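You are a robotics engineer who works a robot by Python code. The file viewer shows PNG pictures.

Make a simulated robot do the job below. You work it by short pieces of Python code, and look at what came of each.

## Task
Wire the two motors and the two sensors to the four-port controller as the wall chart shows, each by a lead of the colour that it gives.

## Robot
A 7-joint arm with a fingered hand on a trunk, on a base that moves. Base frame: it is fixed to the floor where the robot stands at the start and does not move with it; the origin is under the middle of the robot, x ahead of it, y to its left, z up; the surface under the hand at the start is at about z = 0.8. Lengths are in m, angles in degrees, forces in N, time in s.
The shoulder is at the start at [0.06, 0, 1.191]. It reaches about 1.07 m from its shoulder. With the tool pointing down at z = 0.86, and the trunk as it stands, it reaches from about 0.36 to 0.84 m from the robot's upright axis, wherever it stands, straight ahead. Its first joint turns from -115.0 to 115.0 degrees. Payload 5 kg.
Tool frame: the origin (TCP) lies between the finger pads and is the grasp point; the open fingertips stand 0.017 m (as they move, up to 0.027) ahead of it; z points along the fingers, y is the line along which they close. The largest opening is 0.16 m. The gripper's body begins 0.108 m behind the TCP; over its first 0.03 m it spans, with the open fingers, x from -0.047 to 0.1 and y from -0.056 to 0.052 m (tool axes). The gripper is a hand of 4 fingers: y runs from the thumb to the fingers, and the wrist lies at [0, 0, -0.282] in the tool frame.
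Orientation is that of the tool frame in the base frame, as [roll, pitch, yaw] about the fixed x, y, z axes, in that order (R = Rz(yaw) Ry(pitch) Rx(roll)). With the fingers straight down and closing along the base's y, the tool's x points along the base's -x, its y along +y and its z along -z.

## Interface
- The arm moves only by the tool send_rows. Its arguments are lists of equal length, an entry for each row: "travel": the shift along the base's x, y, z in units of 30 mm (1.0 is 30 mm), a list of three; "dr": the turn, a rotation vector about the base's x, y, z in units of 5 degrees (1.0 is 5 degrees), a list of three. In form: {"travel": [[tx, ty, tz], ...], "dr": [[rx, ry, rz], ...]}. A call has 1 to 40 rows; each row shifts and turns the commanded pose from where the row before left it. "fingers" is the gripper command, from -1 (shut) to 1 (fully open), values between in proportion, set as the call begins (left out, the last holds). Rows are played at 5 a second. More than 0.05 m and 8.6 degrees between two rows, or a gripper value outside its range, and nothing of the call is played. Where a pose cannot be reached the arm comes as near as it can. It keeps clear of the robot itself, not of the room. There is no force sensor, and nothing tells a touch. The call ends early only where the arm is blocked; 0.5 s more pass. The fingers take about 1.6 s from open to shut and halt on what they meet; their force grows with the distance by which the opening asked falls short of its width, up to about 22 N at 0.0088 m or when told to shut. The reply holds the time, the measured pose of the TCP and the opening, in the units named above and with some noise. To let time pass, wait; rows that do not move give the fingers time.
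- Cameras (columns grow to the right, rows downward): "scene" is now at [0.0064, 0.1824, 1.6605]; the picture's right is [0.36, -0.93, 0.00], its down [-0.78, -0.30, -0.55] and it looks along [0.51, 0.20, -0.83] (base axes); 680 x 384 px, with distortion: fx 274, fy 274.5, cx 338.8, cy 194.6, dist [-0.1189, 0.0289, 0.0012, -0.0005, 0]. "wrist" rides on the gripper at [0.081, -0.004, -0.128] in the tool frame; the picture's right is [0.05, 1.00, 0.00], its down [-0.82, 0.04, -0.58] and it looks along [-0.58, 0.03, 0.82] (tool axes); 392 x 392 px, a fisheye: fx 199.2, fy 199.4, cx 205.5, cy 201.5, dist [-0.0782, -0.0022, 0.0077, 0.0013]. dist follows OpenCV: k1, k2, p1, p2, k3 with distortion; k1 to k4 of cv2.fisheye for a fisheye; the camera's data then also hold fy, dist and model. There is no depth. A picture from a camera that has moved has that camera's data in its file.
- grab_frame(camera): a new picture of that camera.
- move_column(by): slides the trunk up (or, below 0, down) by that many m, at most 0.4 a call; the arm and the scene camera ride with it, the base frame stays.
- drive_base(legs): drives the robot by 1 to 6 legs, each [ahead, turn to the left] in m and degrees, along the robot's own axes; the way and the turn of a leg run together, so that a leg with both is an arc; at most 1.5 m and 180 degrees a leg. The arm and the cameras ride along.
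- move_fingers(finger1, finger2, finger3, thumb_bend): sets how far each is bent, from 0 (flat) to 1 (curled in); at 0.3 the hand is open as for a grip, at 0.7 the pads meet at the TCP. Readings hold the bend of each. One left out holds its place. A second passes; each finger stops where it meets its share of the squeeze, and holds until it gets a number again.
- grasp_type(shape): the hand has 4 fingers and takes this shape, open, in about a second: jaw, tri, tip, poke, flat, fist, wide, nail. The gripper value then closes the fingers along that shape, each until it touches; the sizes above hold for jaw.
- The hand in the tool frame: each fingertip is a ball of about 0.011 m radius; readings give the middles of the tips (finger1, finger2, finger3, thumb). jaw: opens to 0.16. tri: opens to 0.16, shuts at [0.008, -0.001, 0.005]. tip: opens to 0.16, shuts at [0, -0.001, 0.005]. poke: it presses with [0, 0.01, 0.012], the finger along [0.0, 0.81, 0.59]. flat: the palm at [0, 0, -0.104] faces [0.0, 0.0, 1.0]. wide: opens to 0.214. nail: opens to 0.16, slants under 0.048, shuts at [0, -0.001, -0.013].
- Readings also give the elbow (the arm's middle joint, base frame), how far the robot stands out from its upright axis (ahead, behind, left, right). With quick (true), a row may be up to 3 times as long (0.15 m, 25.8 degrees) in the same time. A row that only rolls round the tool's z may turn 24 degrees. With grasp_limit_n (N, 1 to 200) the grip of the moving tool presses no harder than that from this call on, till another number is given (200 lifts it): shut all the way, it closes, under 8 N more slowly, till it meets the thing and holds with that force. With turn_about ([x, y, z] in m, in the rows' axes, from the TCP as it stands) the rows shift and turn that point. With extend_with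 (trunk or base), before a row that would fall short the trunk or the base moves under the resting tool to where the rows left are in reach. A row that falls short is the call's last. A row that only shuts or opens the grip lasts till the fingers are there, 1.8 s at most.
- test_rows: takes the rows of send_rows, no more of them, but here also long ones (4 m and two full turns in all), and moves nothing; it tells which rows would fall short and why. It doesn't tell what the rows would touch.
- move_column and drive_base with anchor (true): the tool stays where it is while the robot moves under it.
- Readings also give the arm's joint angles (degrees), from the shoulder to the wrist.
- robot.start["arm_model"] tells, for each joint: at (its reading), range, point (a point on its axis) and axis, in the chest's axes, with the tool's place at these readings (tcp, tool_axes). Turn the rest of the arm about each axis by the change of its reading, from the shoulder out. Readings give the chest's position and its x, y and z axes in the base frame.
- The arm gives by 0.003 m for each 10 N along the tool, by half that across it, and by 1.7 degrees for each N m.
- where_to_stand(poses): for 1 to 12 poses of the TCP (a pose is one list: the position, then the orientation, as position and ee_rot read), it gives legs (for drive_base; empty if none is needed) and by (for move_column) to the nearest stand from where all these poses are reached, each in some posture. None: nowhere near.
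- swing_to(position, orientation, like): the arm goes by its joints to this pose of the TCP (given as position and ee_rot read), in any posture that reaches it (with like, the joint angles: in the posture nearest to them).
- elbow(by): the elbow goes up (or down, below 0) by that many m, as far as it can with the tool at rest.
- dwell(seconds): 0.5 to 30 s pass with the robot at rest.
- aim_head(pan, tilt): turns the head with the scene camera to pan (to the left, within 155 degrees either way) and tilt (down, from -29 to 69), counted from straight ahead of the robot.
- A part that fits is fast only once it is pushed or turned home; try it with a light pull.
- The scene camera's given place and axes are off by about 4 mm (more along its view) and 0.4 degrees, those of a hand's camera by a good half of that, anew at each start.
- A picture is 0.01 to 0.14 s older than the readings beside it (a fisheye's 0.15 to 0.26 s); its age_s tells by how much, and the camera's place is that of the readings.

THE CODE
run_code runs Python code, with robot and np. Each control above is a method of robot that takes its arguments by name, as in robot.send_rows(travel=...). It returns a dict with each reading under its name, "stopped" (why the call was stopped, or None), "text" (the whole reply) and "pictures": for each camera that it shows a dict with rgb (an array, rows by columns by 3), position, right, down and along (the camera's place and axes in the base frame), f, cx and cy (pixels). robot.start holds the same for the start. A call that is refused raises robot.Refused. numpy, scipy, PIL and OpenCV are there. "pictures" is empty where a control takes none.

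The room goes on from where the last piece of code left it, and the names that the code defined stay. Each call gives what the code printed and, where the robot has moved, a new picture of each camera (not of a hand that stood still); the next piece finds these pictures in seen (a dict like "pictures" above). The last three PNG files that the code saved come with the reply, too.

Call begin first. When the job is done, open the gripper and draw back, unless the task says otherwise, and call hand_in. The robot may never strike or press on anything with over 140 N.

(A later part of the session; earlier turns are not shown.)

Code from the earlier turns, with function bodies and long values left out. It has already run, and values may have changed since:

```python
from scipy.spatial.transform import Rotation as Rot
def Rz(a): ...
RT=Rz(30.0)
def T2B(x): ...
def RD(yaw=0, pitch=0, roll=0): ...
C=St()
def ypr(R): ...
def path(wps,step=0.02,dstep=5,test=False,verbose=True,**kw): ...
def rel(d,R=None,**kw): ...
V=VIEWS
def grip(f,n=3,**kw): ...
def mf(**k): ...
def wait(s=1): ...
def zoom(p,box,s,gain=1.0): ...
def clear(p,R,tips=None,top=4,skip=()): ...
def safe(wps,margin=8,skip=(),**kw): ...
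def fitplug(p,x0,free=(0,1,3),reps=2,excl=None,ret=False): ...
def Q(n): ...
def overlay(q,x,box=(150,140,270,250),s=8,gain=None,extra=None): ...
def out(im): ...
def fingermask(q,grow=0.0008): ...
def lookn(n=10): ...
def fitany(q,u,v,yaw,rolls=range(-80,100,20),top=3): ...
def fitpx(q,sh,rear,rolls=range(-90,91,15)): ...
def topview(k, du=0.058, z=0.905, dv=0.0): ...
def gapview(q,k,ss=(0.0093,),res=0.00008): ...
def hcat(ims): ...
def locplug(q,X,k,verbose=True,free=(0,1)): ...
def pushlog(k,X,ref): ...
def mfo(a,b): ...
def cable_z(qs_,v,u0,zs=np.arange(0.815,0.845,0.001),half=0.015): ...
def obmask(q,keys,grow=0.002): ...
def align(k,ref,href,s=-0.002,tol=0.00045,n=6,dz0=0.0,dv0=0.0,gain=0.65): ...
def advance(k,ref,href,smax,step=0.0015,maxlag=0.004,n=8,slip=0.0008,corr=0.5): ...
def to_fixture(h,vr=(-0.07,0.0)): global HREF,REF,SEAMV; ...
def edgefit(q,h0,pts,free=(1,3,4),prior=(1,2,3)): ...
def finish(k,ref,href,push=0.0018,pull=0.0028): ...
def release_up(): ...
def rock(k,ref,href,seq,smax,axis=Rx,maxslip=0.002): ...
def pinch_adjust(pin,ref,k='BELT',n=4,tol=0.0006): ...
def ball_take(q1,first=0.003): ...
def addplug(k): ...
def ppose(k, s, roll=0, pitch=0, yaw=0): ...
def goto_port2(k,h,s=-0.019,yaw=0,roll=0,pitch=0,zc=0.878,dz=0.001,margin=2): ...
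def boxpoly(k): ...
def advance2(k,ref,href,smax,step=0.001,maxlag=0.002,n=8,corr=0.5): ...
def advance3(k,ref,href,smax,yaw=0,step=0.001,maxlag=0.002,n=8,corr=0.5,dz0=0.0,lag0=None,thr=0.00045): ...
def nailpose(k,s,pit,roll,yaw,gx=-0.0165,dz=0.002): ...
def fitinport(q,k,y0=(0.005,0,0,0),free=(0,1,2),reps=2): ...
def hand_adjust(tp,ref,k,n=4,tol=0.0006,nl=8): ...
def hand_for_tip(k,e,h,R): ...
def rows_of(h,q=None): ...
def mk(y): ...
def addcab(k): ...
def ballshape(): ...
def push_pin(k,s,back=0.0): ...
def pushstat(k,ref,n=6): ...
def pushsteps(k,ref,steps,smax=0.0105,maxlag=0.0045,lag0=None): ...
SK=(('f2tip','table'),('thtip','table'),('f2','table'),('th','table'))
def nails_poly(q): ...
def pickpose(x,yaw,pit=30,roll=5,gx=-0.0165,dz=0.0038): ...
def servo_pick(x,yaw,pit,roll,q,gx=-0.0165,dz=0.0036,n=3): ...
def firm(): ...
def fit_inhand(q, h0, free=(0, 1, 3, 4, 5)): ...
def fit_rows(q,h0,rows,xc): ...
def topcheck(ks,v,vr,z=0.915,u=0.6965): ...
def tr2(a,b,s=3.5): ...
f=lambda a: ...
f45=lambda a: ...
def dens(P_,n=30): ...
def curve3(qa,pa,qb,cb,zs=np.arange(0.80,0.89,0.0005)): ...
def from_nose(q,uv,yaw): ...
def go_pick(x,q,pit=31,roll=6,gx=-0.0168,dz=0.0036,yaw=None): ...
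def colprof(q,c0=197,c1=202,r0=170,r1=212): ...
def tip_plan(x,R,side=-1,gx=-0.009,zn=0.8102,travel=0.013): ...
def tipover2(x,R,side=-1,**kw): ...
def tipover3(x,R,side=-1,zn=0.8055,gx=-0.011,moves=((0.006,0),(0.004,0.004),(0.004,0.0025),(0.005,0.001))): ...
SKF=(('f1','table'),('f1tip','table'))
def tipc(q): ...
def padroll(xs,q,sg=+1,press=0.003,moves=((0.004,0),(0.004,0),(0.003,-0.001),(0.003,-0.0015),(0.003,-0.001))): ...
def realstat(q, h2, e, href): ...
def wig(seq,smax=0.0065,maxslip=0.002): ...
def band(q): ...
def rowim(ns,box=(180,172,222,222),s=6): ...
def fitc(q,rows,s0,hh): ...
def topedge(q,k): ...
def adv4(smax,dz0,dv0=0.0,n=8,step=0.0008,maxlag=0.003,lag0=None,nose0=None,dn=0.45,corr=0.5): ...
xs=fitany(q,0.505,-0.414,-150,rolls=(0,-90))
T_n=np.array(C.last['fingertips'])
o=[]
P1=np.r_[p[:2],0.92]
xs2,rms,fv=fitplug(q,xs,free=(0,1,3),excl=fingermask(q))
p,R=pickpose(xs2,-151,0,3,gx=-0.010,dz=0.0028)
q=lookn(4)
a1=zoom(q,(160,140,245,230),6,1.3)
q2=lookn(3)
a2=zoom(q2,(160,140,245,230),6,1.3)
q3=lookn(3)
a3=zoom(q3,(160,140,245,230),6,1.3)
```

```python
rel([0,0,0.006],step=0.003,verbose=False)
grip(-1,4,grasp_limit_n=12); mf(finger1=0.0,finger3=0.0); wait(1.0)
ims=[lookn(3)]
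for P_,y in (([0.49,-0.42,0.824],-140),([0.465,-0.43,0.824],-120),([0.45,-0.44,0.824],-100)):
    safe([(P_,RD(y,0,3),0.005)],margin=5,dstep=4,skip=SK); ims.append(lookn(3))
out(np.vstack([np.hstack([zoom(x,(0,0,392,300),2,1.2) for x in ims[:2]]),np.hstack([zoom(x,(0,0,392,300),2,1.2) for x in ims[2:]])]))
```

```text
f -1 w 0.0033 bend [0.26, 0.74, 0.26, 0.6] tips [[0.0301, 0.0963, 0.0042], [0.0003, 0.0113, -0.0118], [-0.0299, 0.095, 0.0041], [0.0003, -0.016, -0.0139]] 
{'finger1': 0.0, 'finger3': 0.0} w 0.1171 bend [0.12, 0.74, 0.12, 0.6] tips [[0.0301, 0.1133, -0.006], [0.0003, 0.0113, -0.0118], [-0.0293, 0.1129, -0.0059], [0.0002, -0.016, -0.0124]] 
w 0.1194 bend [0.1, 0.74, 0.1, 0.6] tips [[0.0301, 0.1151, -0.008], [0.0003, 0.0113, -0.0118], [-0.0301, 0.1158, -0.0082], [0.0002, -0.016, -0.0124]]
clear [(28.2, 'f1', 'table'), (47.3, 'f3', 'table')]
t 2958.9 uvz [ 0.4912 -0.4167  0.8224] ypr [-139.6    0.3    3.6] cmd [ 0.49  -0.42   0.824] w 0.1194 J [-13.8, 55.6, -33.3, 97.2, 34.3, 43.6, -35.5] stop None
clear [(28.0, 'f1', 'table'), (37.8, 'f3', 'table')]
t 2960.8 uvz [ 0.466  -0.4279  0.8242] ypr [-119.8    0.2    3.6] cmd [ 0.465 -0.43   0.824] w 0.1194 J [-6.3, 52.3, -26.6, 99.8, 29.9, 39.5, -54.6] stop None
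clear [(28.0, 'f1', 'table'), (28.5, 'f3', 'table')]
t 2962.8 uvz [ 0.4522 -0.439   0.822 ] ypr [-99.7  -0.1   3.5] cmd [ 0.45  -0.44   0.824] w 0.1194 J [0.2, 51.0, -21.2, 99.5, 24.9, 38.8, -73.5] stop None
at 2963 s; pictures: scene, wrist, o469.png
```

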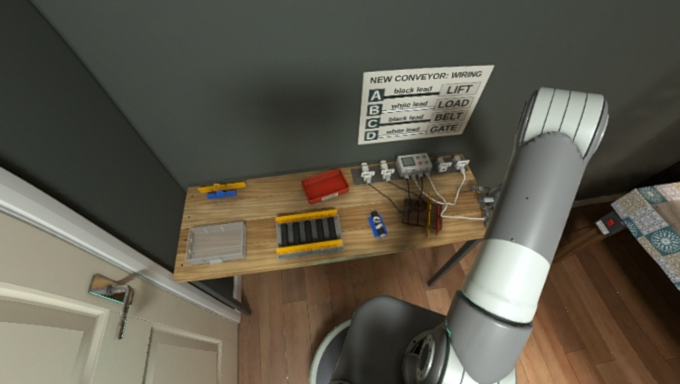

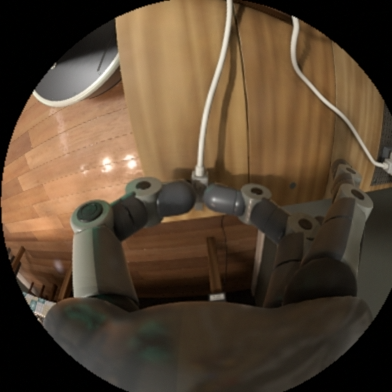

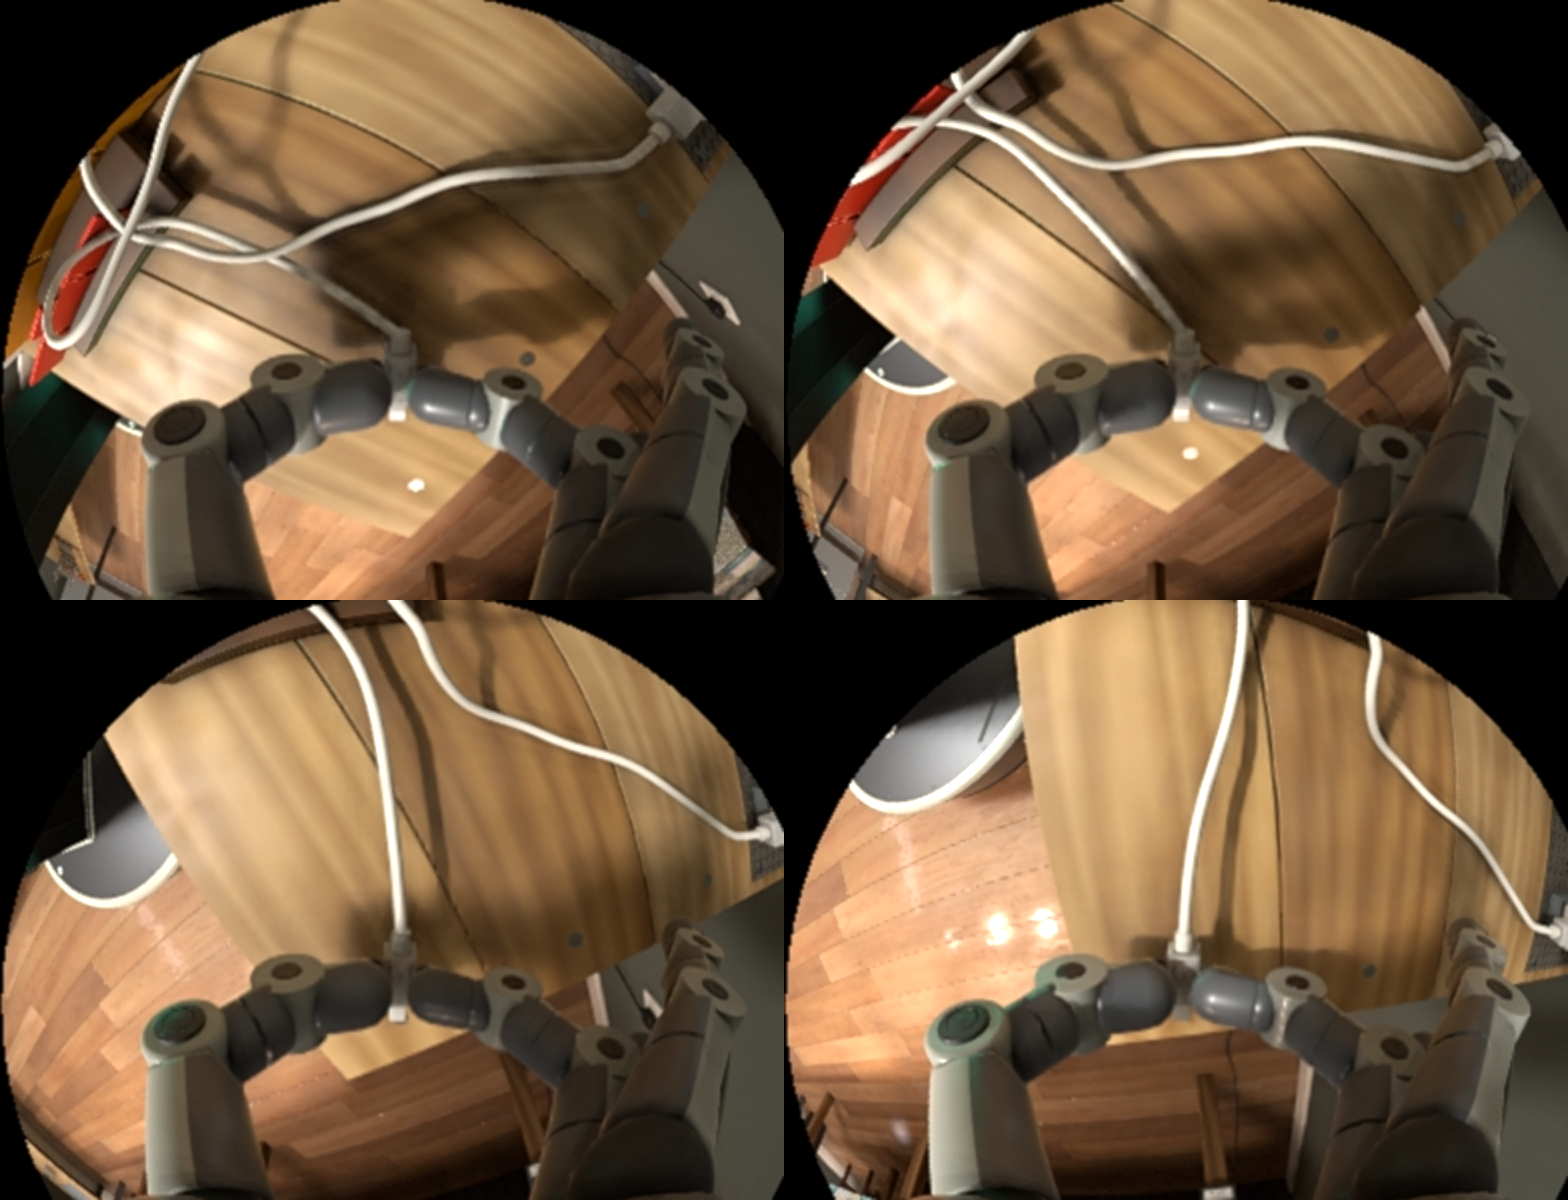

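```python
q=lookn(8)
def scene_avg(n=8):
    ps=[robot.grab_frame(camera='scene')['pictures']['scene'] for i in range(n)]; p=dict(ps[-1]); p['rgb']=np.mean([x['rgb'] for x in ps],0).astype(np.uint8); return p
sp=scene_avg(); out(zoom(sp,(390,145,510,245),12,1.2)); out(zoom(q,(160,140,245,230),10,1.3))
```

```text
at 2964 s; pictures: scene, wrist, o470.png, o471.png
```

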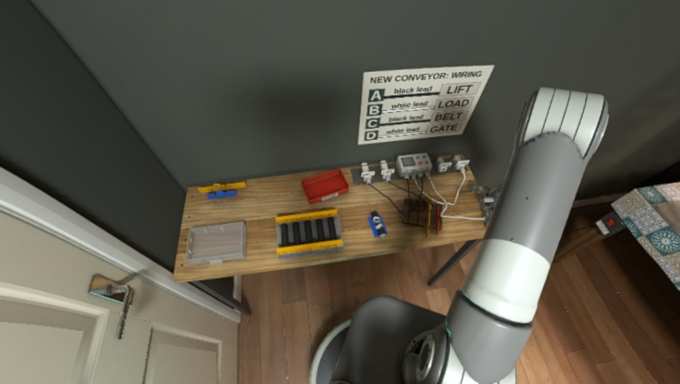

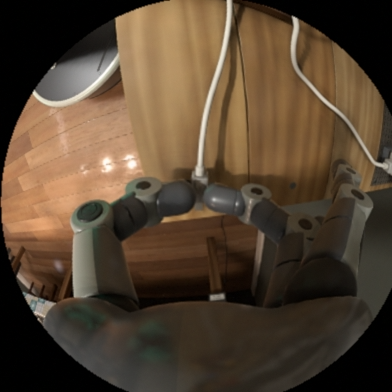

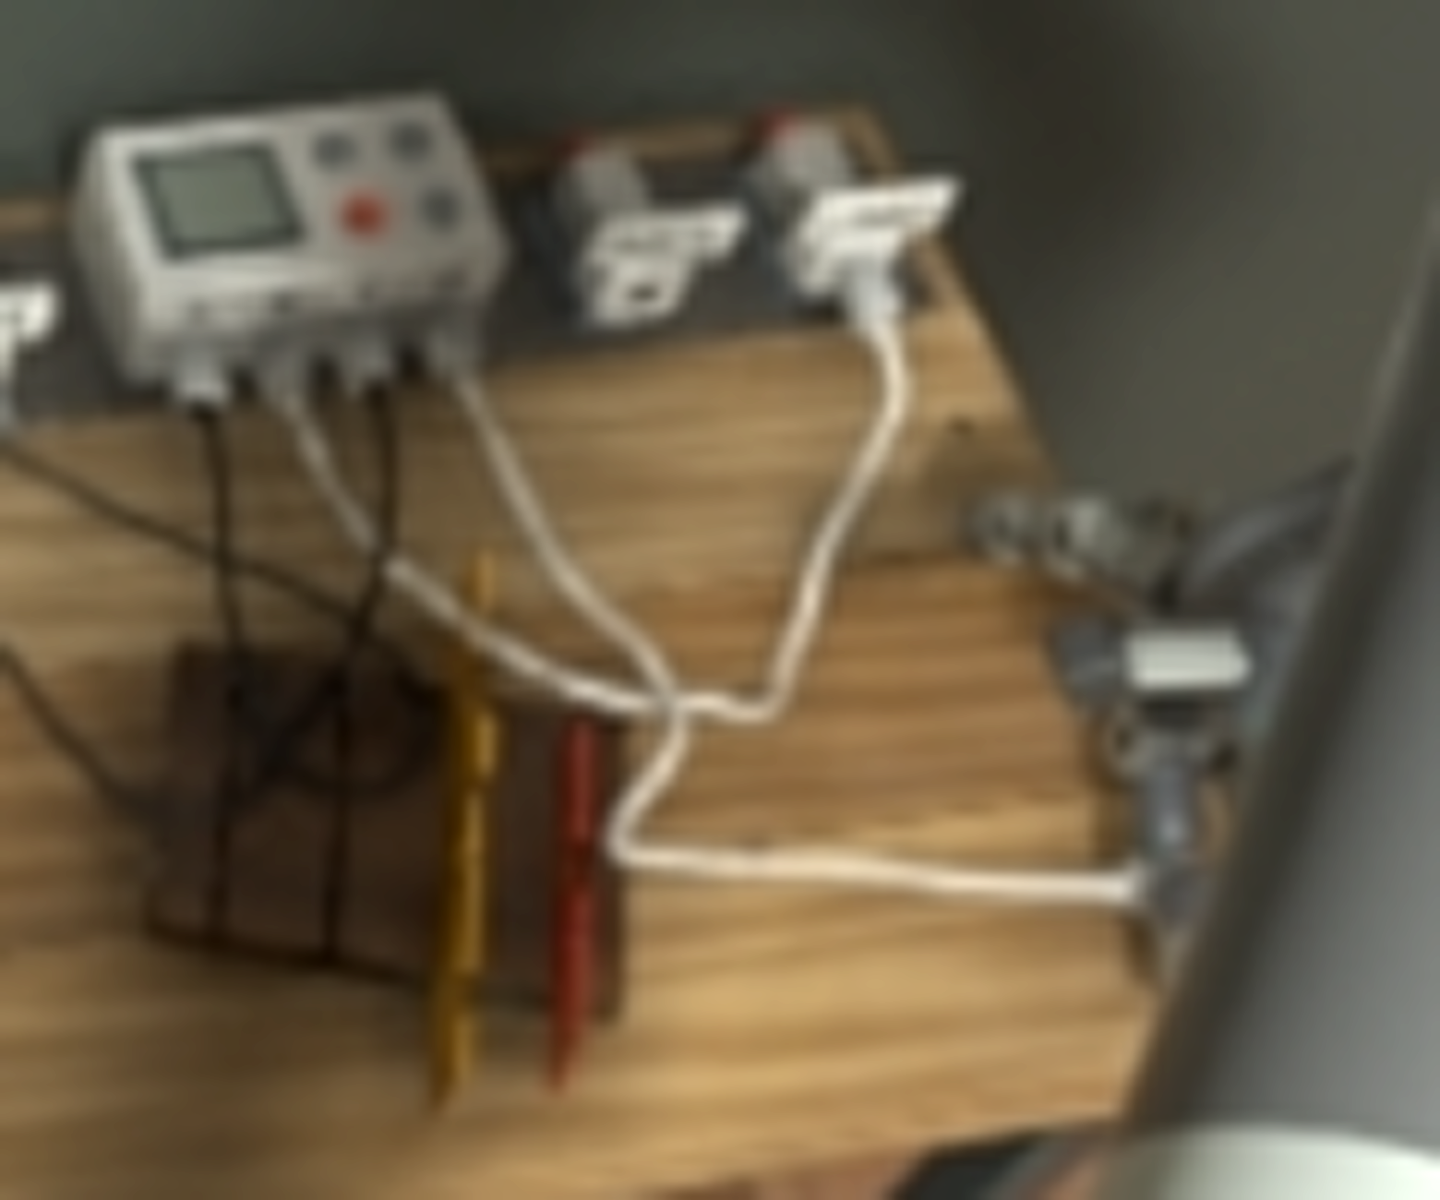

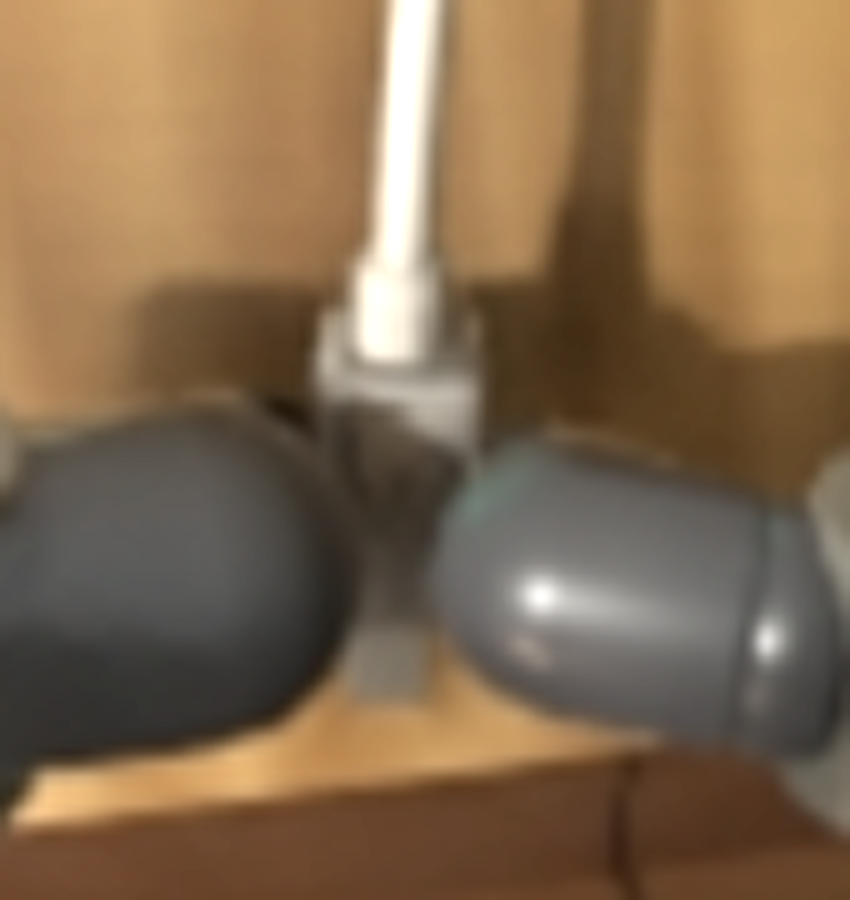

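```python
for xy in ((0.442,-0.44),(0.455,-0.445),(0.47,-0.44)):
  for yaw in (-120,-100,-80,-60,-45,-30,-10):
    x_=np.array([xy[0],xy[1],0.8056,yaw,0,0]); p,R=pickpose(x_,yaw,31,6)
    t=robot.where_to_stand(poses=[list(map(float,T2B(p).ravel()))+list(map(float,Rot.from_matrix(RT@R).as_euler('xyz',degrees=True)))])
    print(xy,yaw,clear(p,R,tips=T_n,top=3,skip=SK),t['text'][:60].replace('\n',' '),'f1',np.round(p+R@T_n[0],3))
```

```text
(0.442, -0.44) -120 [(7.9, 'f1', 'table'), (20.0, 'cam', 'cb3'), (23.9, 'cam', 'red')] legs: [] by: 0.0 f1 [ 0.573 -0.459  0.818]
(0.442, -0.44) -100 [(7.9, 'f1', 'table'), (17.6, 'cam', 'rtab'), (18.8, 'f1', 'cb5')] legs: [] by: 0.0 f1 [ 0.572 -0.413  0.818]
(0.442, -0.44) -80 [(1.5, 'f1', 'cb4'), (3.7, 'f1', 'cb5'), (7.9, 'f1', 'table')] legs: [] by: 0.0 f1 [ 0.555 -0.371  0.818]
(0.442, -0.44) -60 [(0.9, 'f1', 'cb3'), (1.6, 'f1', 'cb4'), (7.9, 'f1', 'table')] legs: [] by: 0.0 f1 [ 0.524 -0.336  0.818]
(0.442, -0.44) -45 [(7.9, 'f1', 'table'), (11.5, 'f3', 'cb4'), (14.6, 'f3', 'cb3')] legs: [] by: 0.0 f1 [ 0.495 -0.319  0.818]
(0.442, -0.44) -30 [(7.9, 'f1', 'table'), (23.7, 'f3', 'cb3'), (24.5, 'f3', 'cb4')] legs: [] by: 0.0 f1 [ 0.461 -0.309  0.818]
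(0.442, -0.44) -10 [(7.9, 'f1', 'table'), (40.7, 'f3', 'table'), (51.0, 'f1', 'rack')] legs: [] by: 0.0 f1 [ 0.415 -0.31   0.818]
(0.455, -0.445) -120 [(7.9, 'f1', 'table'), (16.0, 'cam', 'cb3'), (21.5, 'cam', 'cb4')] legs: [] by: 0.0 f1 [ 0.586 -0.464  0.818]
(0.455, -0.445) -100 [(7.9, 'f1', 'table'), (15.1, 'f1', 'cb5'), (16.4, 'f1', 'cb4')] legs: [] by: 0.0 f1 [ 0.585 -0.418  0.818]
(0.455, -0.445) -80 [(-3.2, 'f1', 'cb5'), (-2.2, 'f1', 'cb4'), (7.9, 'f1', 'table')] legs: [] by: 0.0 f1 [ 0.568 -0.376  0.818]
(0.455, -0.445) -60 [(-8.0, 'f1', 'cb4'), (-3.8, 'f1', 'cb3'), (7.9, 'f1', 'table')] legs: [] by: 0.0 f1 [ 0.537 -0.341  0.818]
(0.455, -0.445) -45 [(7.1, 'f3', 'cb4'), (7.9, 'f1', 'table'), (16.7, 'f3', 'cb3')] legs: [] by: 0.0 f1 [ 0.508 -0.324  0.818]
(0.455, -0.445) -30 [(7.9, 'f1', 'table'), (12.8, 'f3', 'cb3'), (12.8, 'f3', 'cb4')] legs: [] by: 0.0 f1 [ 0.474 -0.314  0.818]
(0.455, -0.445) -10 [(7.9, 'f1', 'table'), (40.7, 'f3', 'table'), (49.8, 'f3', 'cb3')] legs: [] by: 0.0 f1 [ 0.428 -0.315  0.818]
(0.47, -0.44) -120 [(7.9, 'f1', 'table'), (15.2, 'cam', 'cb3'), (17.0, 'cam', 'cb2')] legs: [] by: 0.0 f1 [ 0.601 -0.459  0.818]
(0.47, -0.44) -100 [(2.4, 'f1', 'cb5'), (6.9, 'f1', 'cb6'), (7.9, 'f1', 'table')] legs: [] by: 0.0 f1 [ 0.6   -0.413  0.818]
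(0.47, -0.44) -80 [(-13.2, 'f1', 'cb4'), (-12.7, 'f1', 'cb5'), (7.9, 'f1', 'table')] legs: [] by: 0.0 f1 [ 0.583 -0.371  0.818]
(0.47, -0.44) -60 [(-12.3, 'f1', 'cb4'), (-11.2, 'f1', 'cb3'), (2.4, 'f3', 'cb5')] legs: [] by: 0.0 f1 [ 0.552 -0.336  0.818]
(0.47, -0.44) -45 [(0.7, 'f3', 'cb4'), (6.0, 'f1', 'cb3'), (7.9, 'f1', 'table')] legs: [] by: 0.0 f1 [ 0.523 -0.319  0.818]
(0.47, -0.44) -30 [(1.5, 'f3', 'cb3'), (1.8, 'f3', 'cb4'), (7.9, 'f1', 'table')] legs: [] by: 0.0 f1 [ 0.489 -0.309  0.818]
(0.47, -0.44) -10 [(7.9, 'f1', 'table'), (36.4, 'f3', 'cb3'), (38.1, 'f3', 'cb4')] legs: [] by: 0.0 f1 [ 0.443 -0.31   0.818]
at 2964 s; pictures: scene, wrist
```

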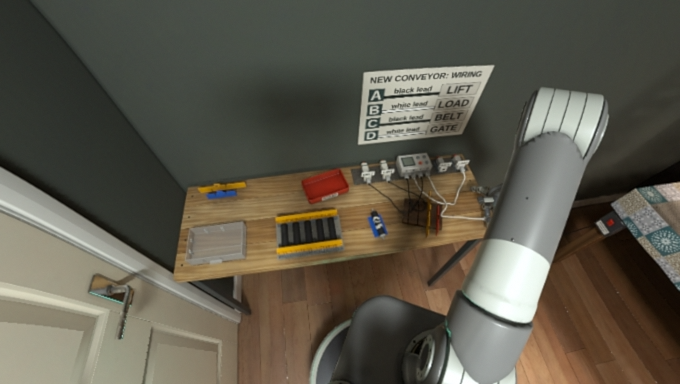

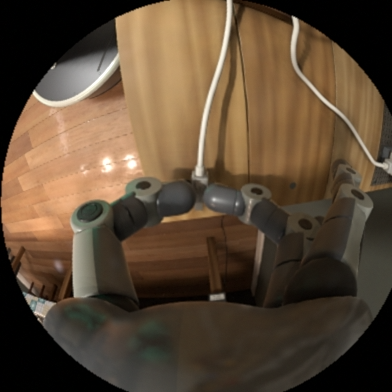

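```python
R=RD(-105,0,3)
safe([([0.441,-0.435,0.822],R,0.005),([0.441,-0.435,0.812],R,0.003)],margin=5,dstep=4,skip=SK); q=lookn(3)
rel([0,0,0.8082-q['hand'][0][2]],step=0.002,verbose=False); q=lookn(3); print(q['hand'][0]); a1=zoom(q,(160,140,245,230),6,1.3)
grip(-0.85,5,grasp_limit_n=5); a2=zoom(lookn(3),(160,140,245,230),6,1.3)
grip(-0.75,3); a3=zoom(lookn(3),(160,140,245,230),6,1.3)
rel([0,0,0.02],step=0.004,verbose=False); q=lookn(6); a4=zoom(q,(160,140,245,230),6,1.3)
out(hcat([a1,a2,a3,a4]))
```

```text
clear [(16.0, 'f1', 'table'), (17.7, 'f3', 'table')]
t 2965.5 uvz [ 0.4428 -0.4329  0.8123] ypr [-104.7   -0.2    3.5] cmd [ 0.441 -0.435  0.812] w 0.1194 J [0.0, 51.5, -21.3, 101.3, 27.6, 36.5, -70.2] stop None
[ 0.443  -0.4313  0.8088]
f -0.85 w 0.012 bend [0.02, 0.72, 0.02, 0.58] tips [[0.0302, 0.1238, -0.0149], [0.0002, 0.0171, -0.0126], [-0.0297, 0.1244, -0.014], [0.0, -0.019, -0.0138]] 
f -0.75 w 0.0181 bend [0.02, 0.7, 0.02, 0.55] tips [[0.0302, 0.1238, -0.0149], [0.0002, 0.0204, -0.0112], [-0.0297, 0.1244, -0.014], [0.0007, -0.0229, -0.0138]]
at 2973 s; pictures: scene, wrist, o472.png
```

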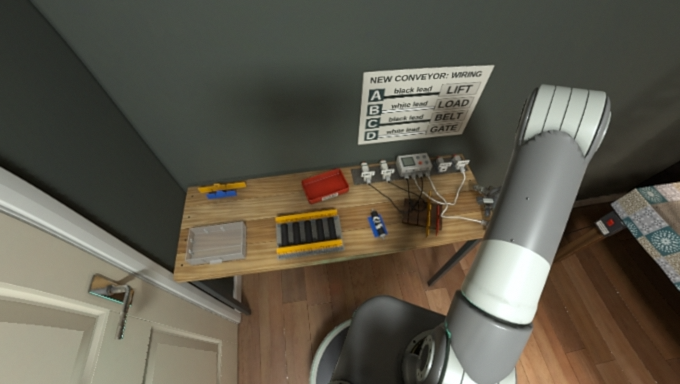

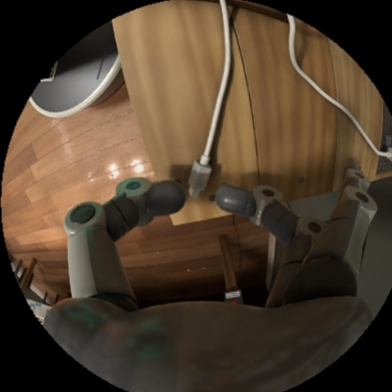

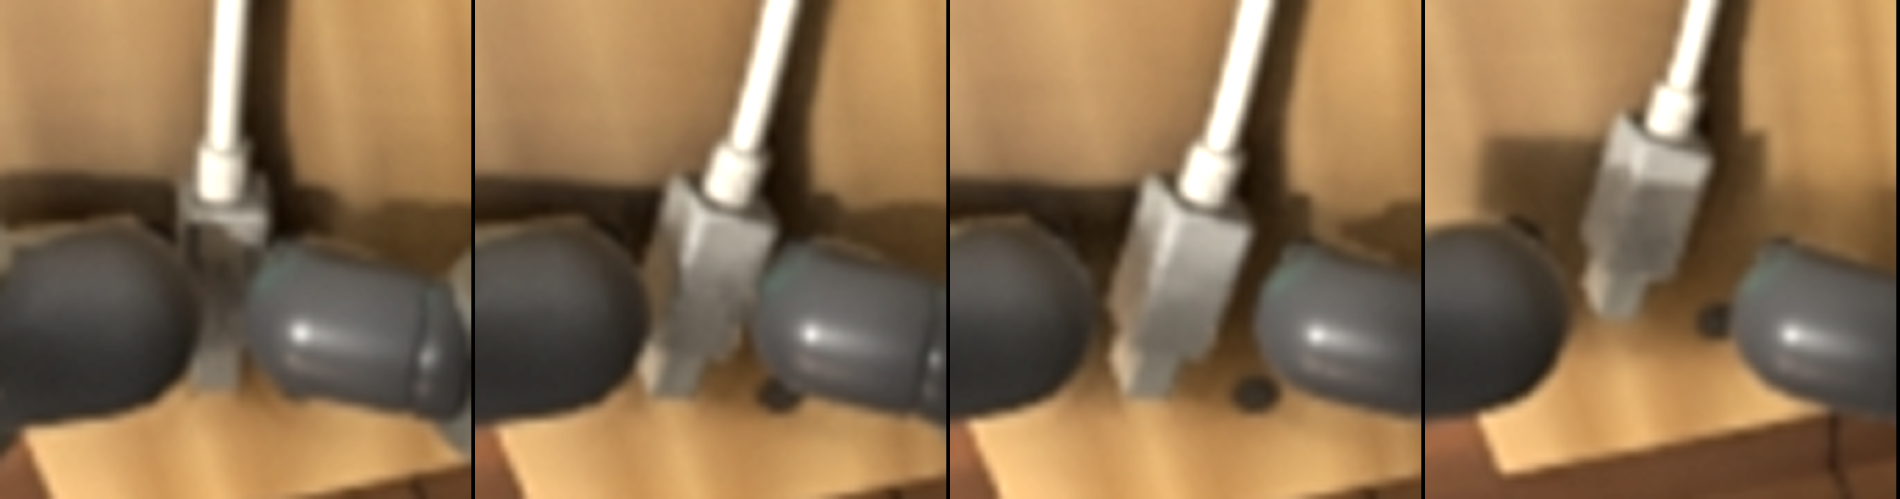

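```python
xs=fitpx(q,(193,186),(201,165),rolls=(-135,-120,-105,-90,-75,-60,-45,-30,0))
out(overlay(q,xs,box=(170,140,230,205),s=12))
safe([([0.45,-0.42,0.90],RD(-90,0,3),0.012),([0.50,-0.37,0.94],RD(-20,0,0),0.012)],margin=8,dstep=7,skip=SK)
q2=lookn(8); out(zoom(q2,(0,0,392,260),4,1.2)); out(zoom(scene_avg(),(390,145,510,245),10,1.2))
```

```text
14.7 [   0.4371   -0.4395    0.8077 -118.7416    0.     -105.    ]
15.2 [   0.437    -0.4402    0.8084 -118.1275    0.     -120.    ]
15.2 [   0.4371   -0.4395    0.8065 -118.9925    0.      -90.    ]
clear [(43.3, 'f1', 'cb5'), (45.2, 'f1', 'cb6')]
t 2977.0 uvz [ 0.5025 -0.3669  0.9395] ypr [-19.8  -0.    0.7] cmd [ 0.5  -0.37  0.94] w 0.0181 J [2.0, 36.9, -6.8, 99.5, -6.7, 51.6, -126.2] stop None
at 2977 s; pictures: scene, wrist, o473.png, o474.png, o475.png
```

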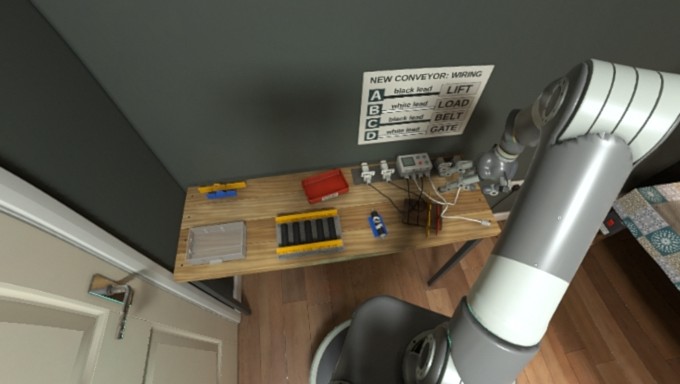

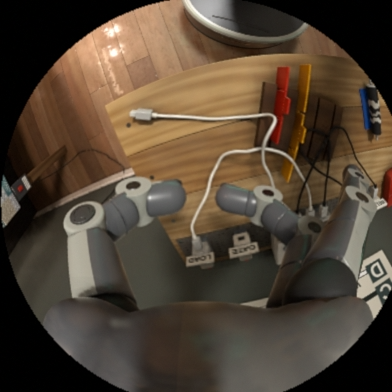

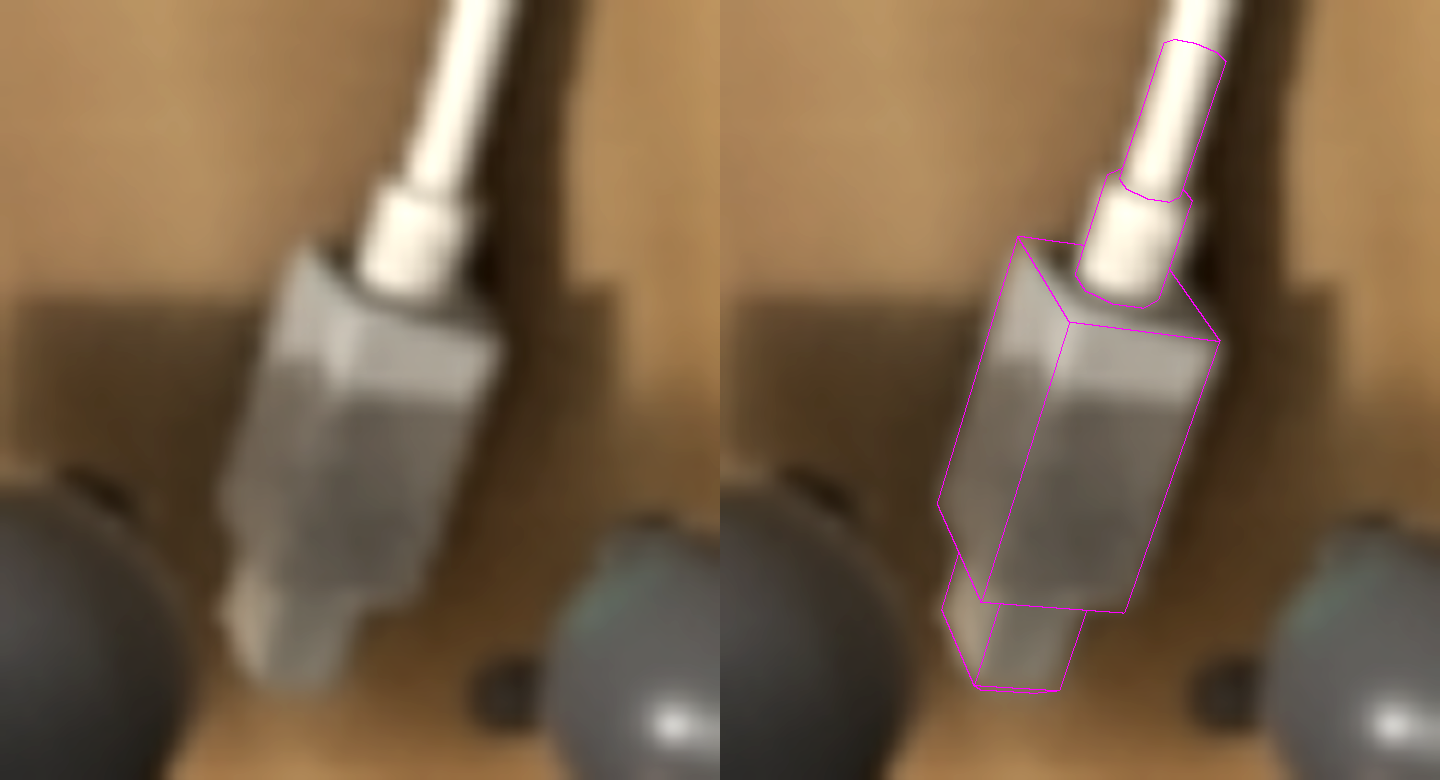

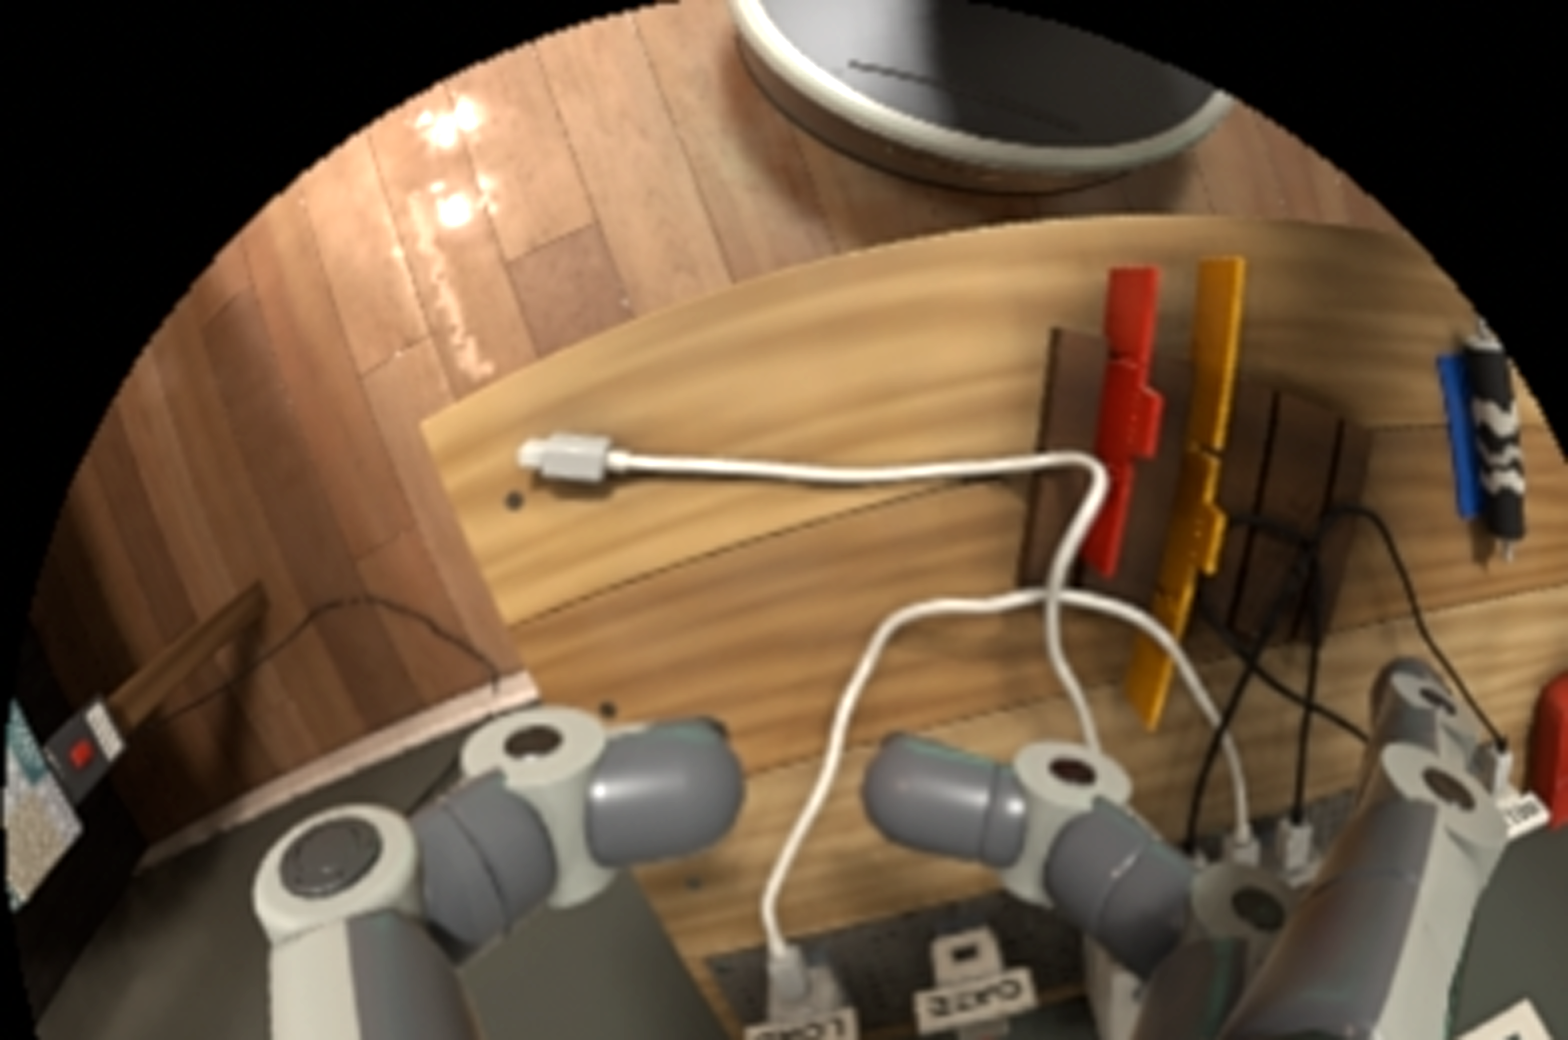

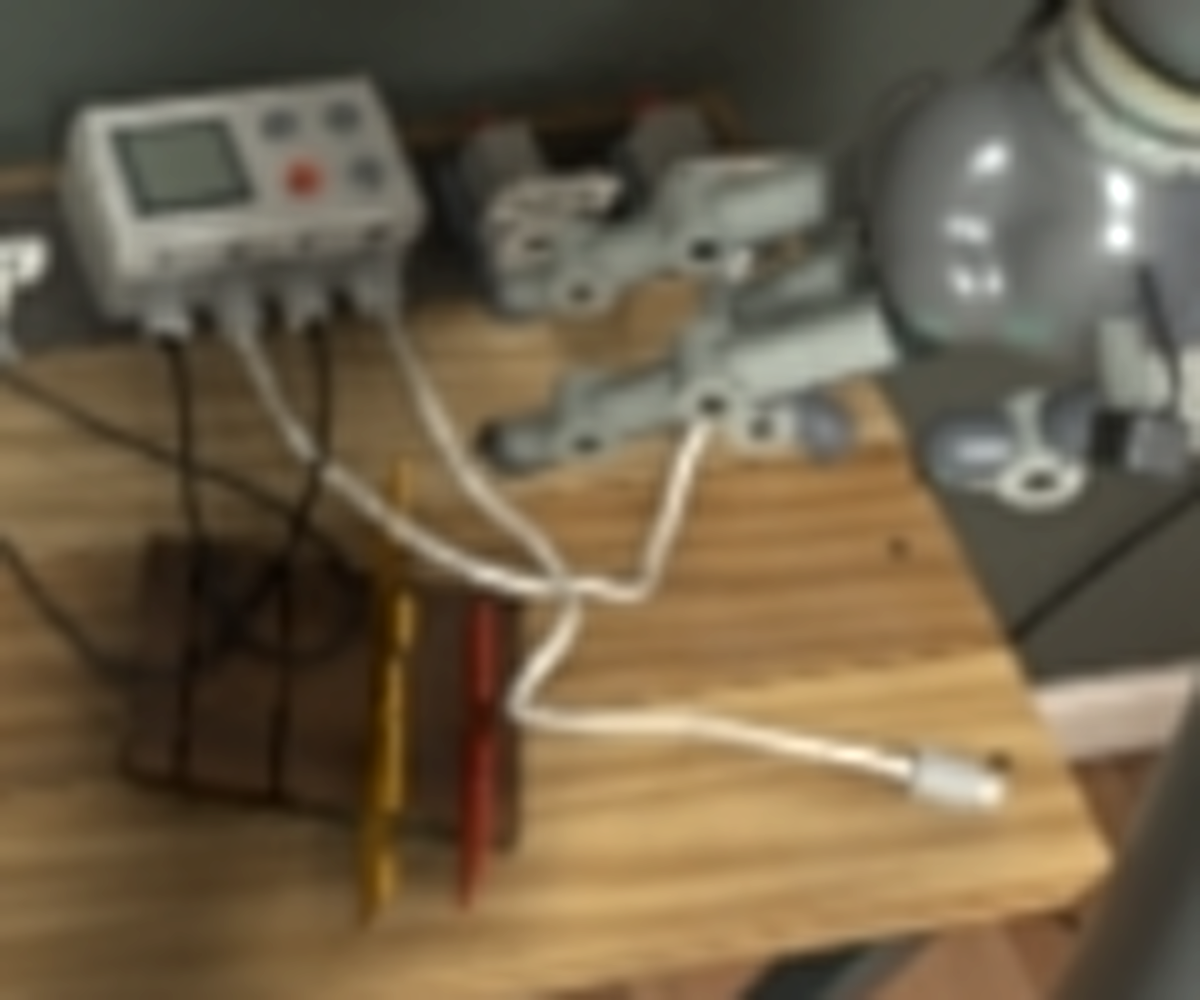

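```python
xs=fitany(q2,0.437,-0.44,-116,rolls=(-120,-110,-100,-90))
xs0=fitany(q,0.437,-0.44,-118,rolls=(-115,-110,-105))
mf(finger3=1.0)
for i in range(8):
    C.last=robot.dwell(seconds=2.5)
    if C.last['bend'][2]>=0.99: break
print(C.last['bend'],C.last['fingertips'])
t=np.array(C.last['fingertips'])
c0=np.r_[xs0[:2],0.8128+0.0105]+Rz(xs0[3])@[-0.0105,0,0]
for yaw in (-10,-60,-100):
    R=RD(yaw,18,-22); p=c0-R@t[0]
    print(yaw,np.round(p,3),clear(p,R,top=3,skip=SKF),path([(p+[0,0,0.06],R),(p,R)],test=True,dstep=8)[:100])
```

```text
7.0 [   0.4372   -0.4393    0.8073 -118.2592    0.     -100.    ]
7.2 [   0.4371   -0.4392    0.808  -118.3115    0.     -110.    ]
7.6 [   0.4372   -0.4395    0.8065 -118.191     0.      -90.    ]
14.7 [   0.437    -0.4401    0.808  -118.3465    0.     -110.    ]
14.8 [   0.4369   -0.44      0.8077 -118.5126    0.     -105.    ]
14.9 [   0.437    -0.4402    0.8082 -118.2416    0.     -115.    ]
{'finger3': 1.0} w 0.1356 bend [0.02, 0.7, 0.13, 0.55] tips [[0.0302, 0.1238, -0.0149], [0.0002, 0.0204, -0.0112], [-0.0301, 0.1125, -0.0043], [0.0007, -0.0229, -0.0138]] 
[0.02, 0.7, 0.86, 0.51] [[0.0302, 0.1238, -0.0149], [0.0002, 0.0204, -0.0112], [-0.0303, -0.0239, -0.0193], [0.0007, -0.0229, -0.0138]]
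-10 [ 0.455 -0.551  0.865] [(57.6, 'f2', 'table'), (70.1, 'f2tip', 'table'), (87.9, 'f3', 'table')] every row is in reach
fingertips at the last pose, as now bent (base frame): [[0.598, -0.149, 0.823]
-60 [ 0.358 -0.518  0.865] [(55.5, 'f2', 'table'), (64.0, 'f2tip', 'table'), (88.5, 'f3', 'table')] every row is in reach
fingertips at the last pose, as now bent (base frame): [[0.598, -0.148, 0.824]
-100 [ 0.321 -0.443  0.865] [(61.8, 'f2', 'table'), (77.3, 'f2tip', 'table'), (90.1, 'f3', 'table')] every row is in reach
fingertips at the last pose, as now bent (base frame): [[0.599, -0.148, 0.824]
at 2999 s; pictures: scene, wrist
```

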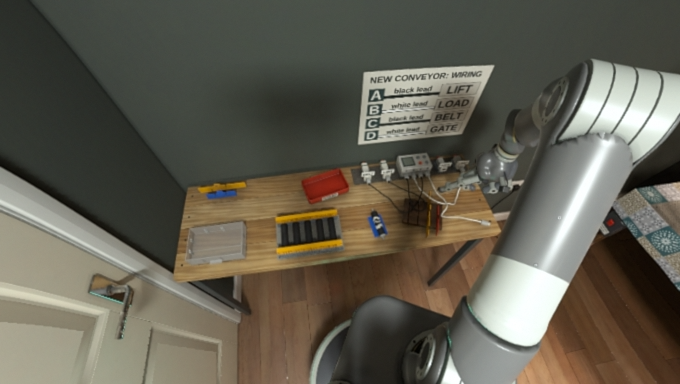

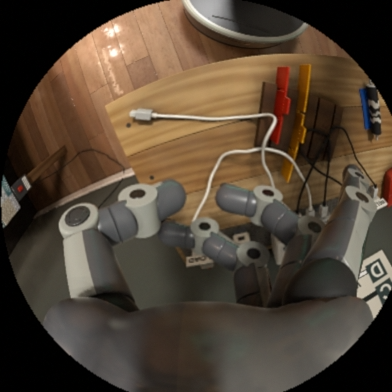

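```python
xs=xs0.copy(); R=RD(-60,18,-22); t=np.array(C.last['fingertips']); p=c0-R@t[0]
safe([([0.45,-0.45,0.96],RD(-40,8,-10),0.015),(p+[0,0,0.07],R,0.015),(p+[0,0,0.03],R,0.01)],margin=8,dstep=6)
q=lookn(6); print(np.round((tipc(q)-c0)*1e3,1),C.last['fingertips'])
out(overlay(q,xs,box=(300,110,392,220),s=9))
```

```text
clear [(43.3, 'f1', 'table'), (85.4, 'f2', 'table')]
t 3003.1 uvz [ 0.3592 -0.5152  0.8939] ypr [-59.4  17.8 -21.6] cmd [ 0.3576 -0.518   0.8952] w 0.1353 J [-13.5, 45.7, -35.9, 111.5, -7.4, 20.3, -77.9] stop None
[ 1.   3.8 29.9] [[0.0302, 0.1238, -0.0149], [0.0002, 0.0204, -0.0112], [-0.0301, -0.0258, -0.0358], [0.0007, -0.0229, -0.0138]]
at 3004 s; pictures: scene, wrist, o476.png
```

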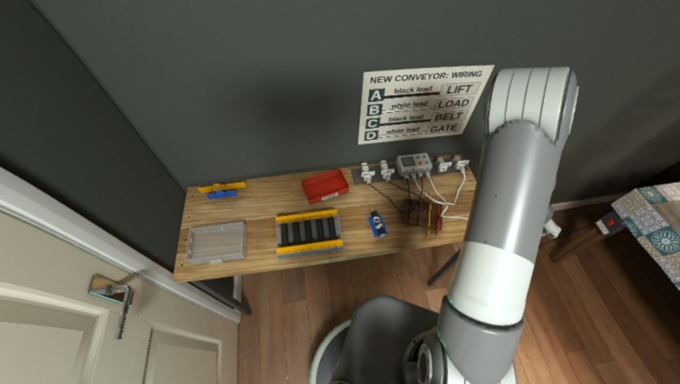

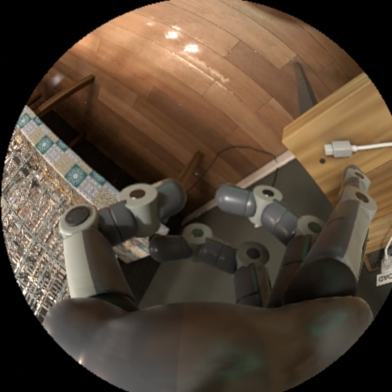

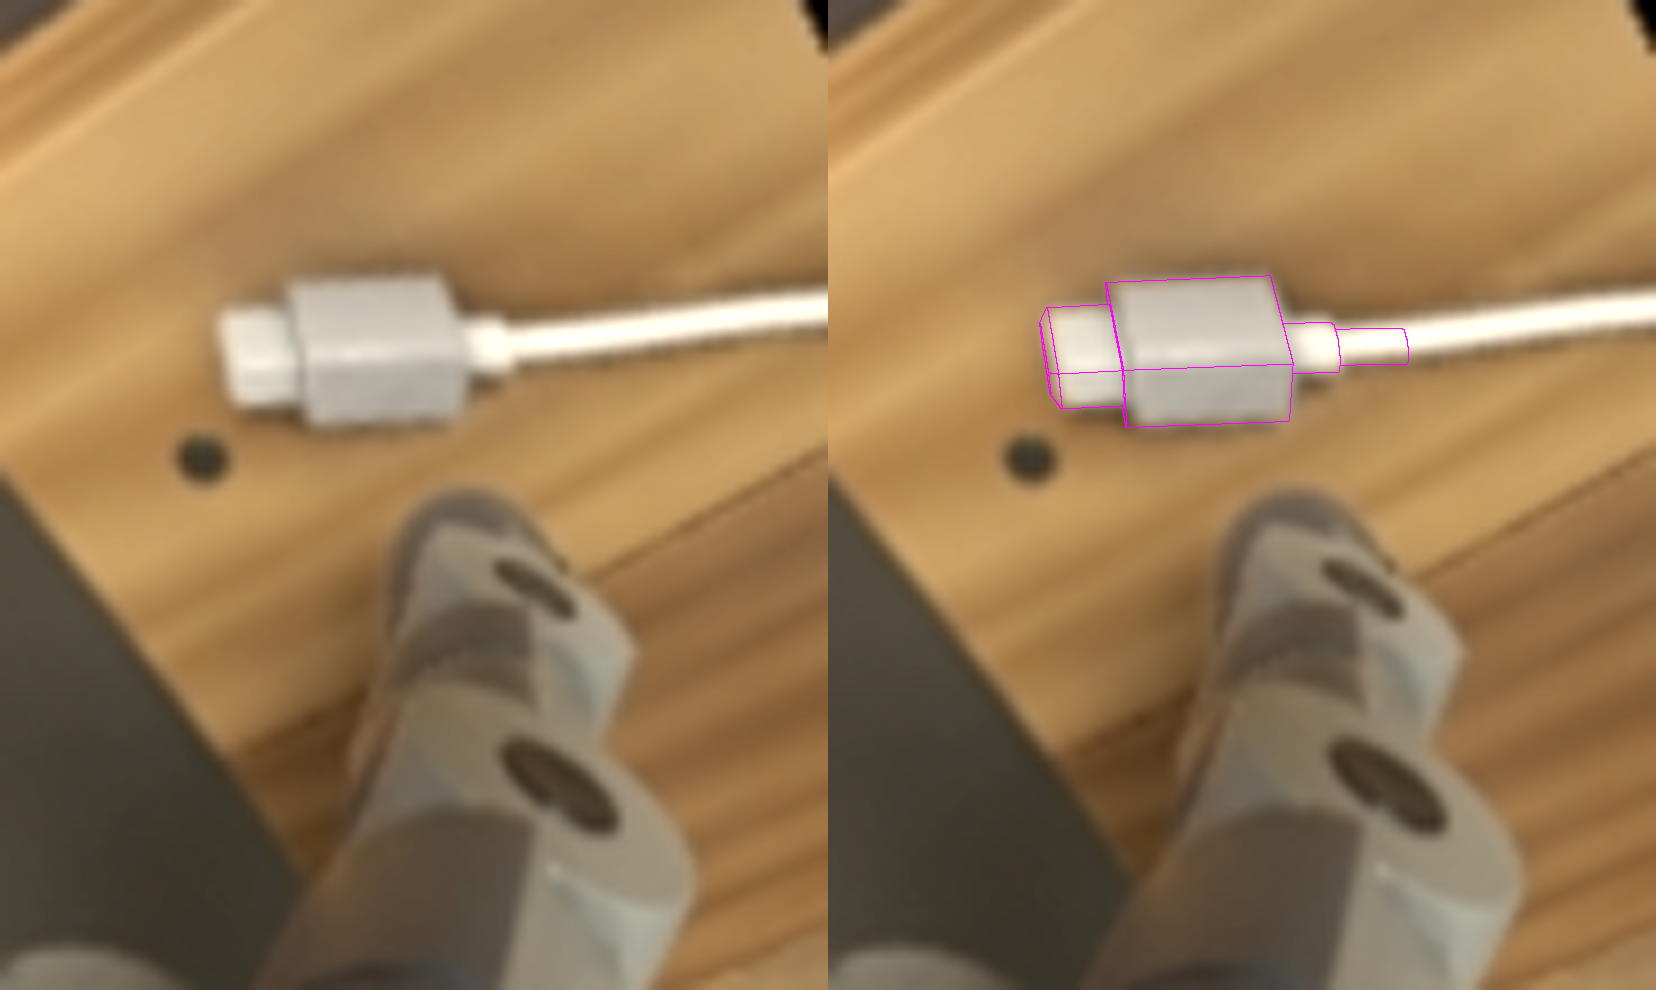

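```python
Lr=padroll(xs,q,sg=+1,press=0.0015,moves=((0.004,0),(0.004,-0.0005),(0.003,-0.0015),(0.003,-0.0015),(0.002,-0.001)))
```

```text
[-0.2  0.6  1.2]
[2.4 1.4] [0.0294, 0.1246, -0.0153]
[6.9 2.5] [0.03, 0.1248, -0.0162]
[10.9  1.1] [0.03, 0.1248, -0.0162]
[13.2 -0.3] [0.03, 0.1255, -0.0165]
[14.8 -1.7] [0.03, 0.1255, -0.0165]
at 3018 s; pictures: scene, wrist, o477.png
```

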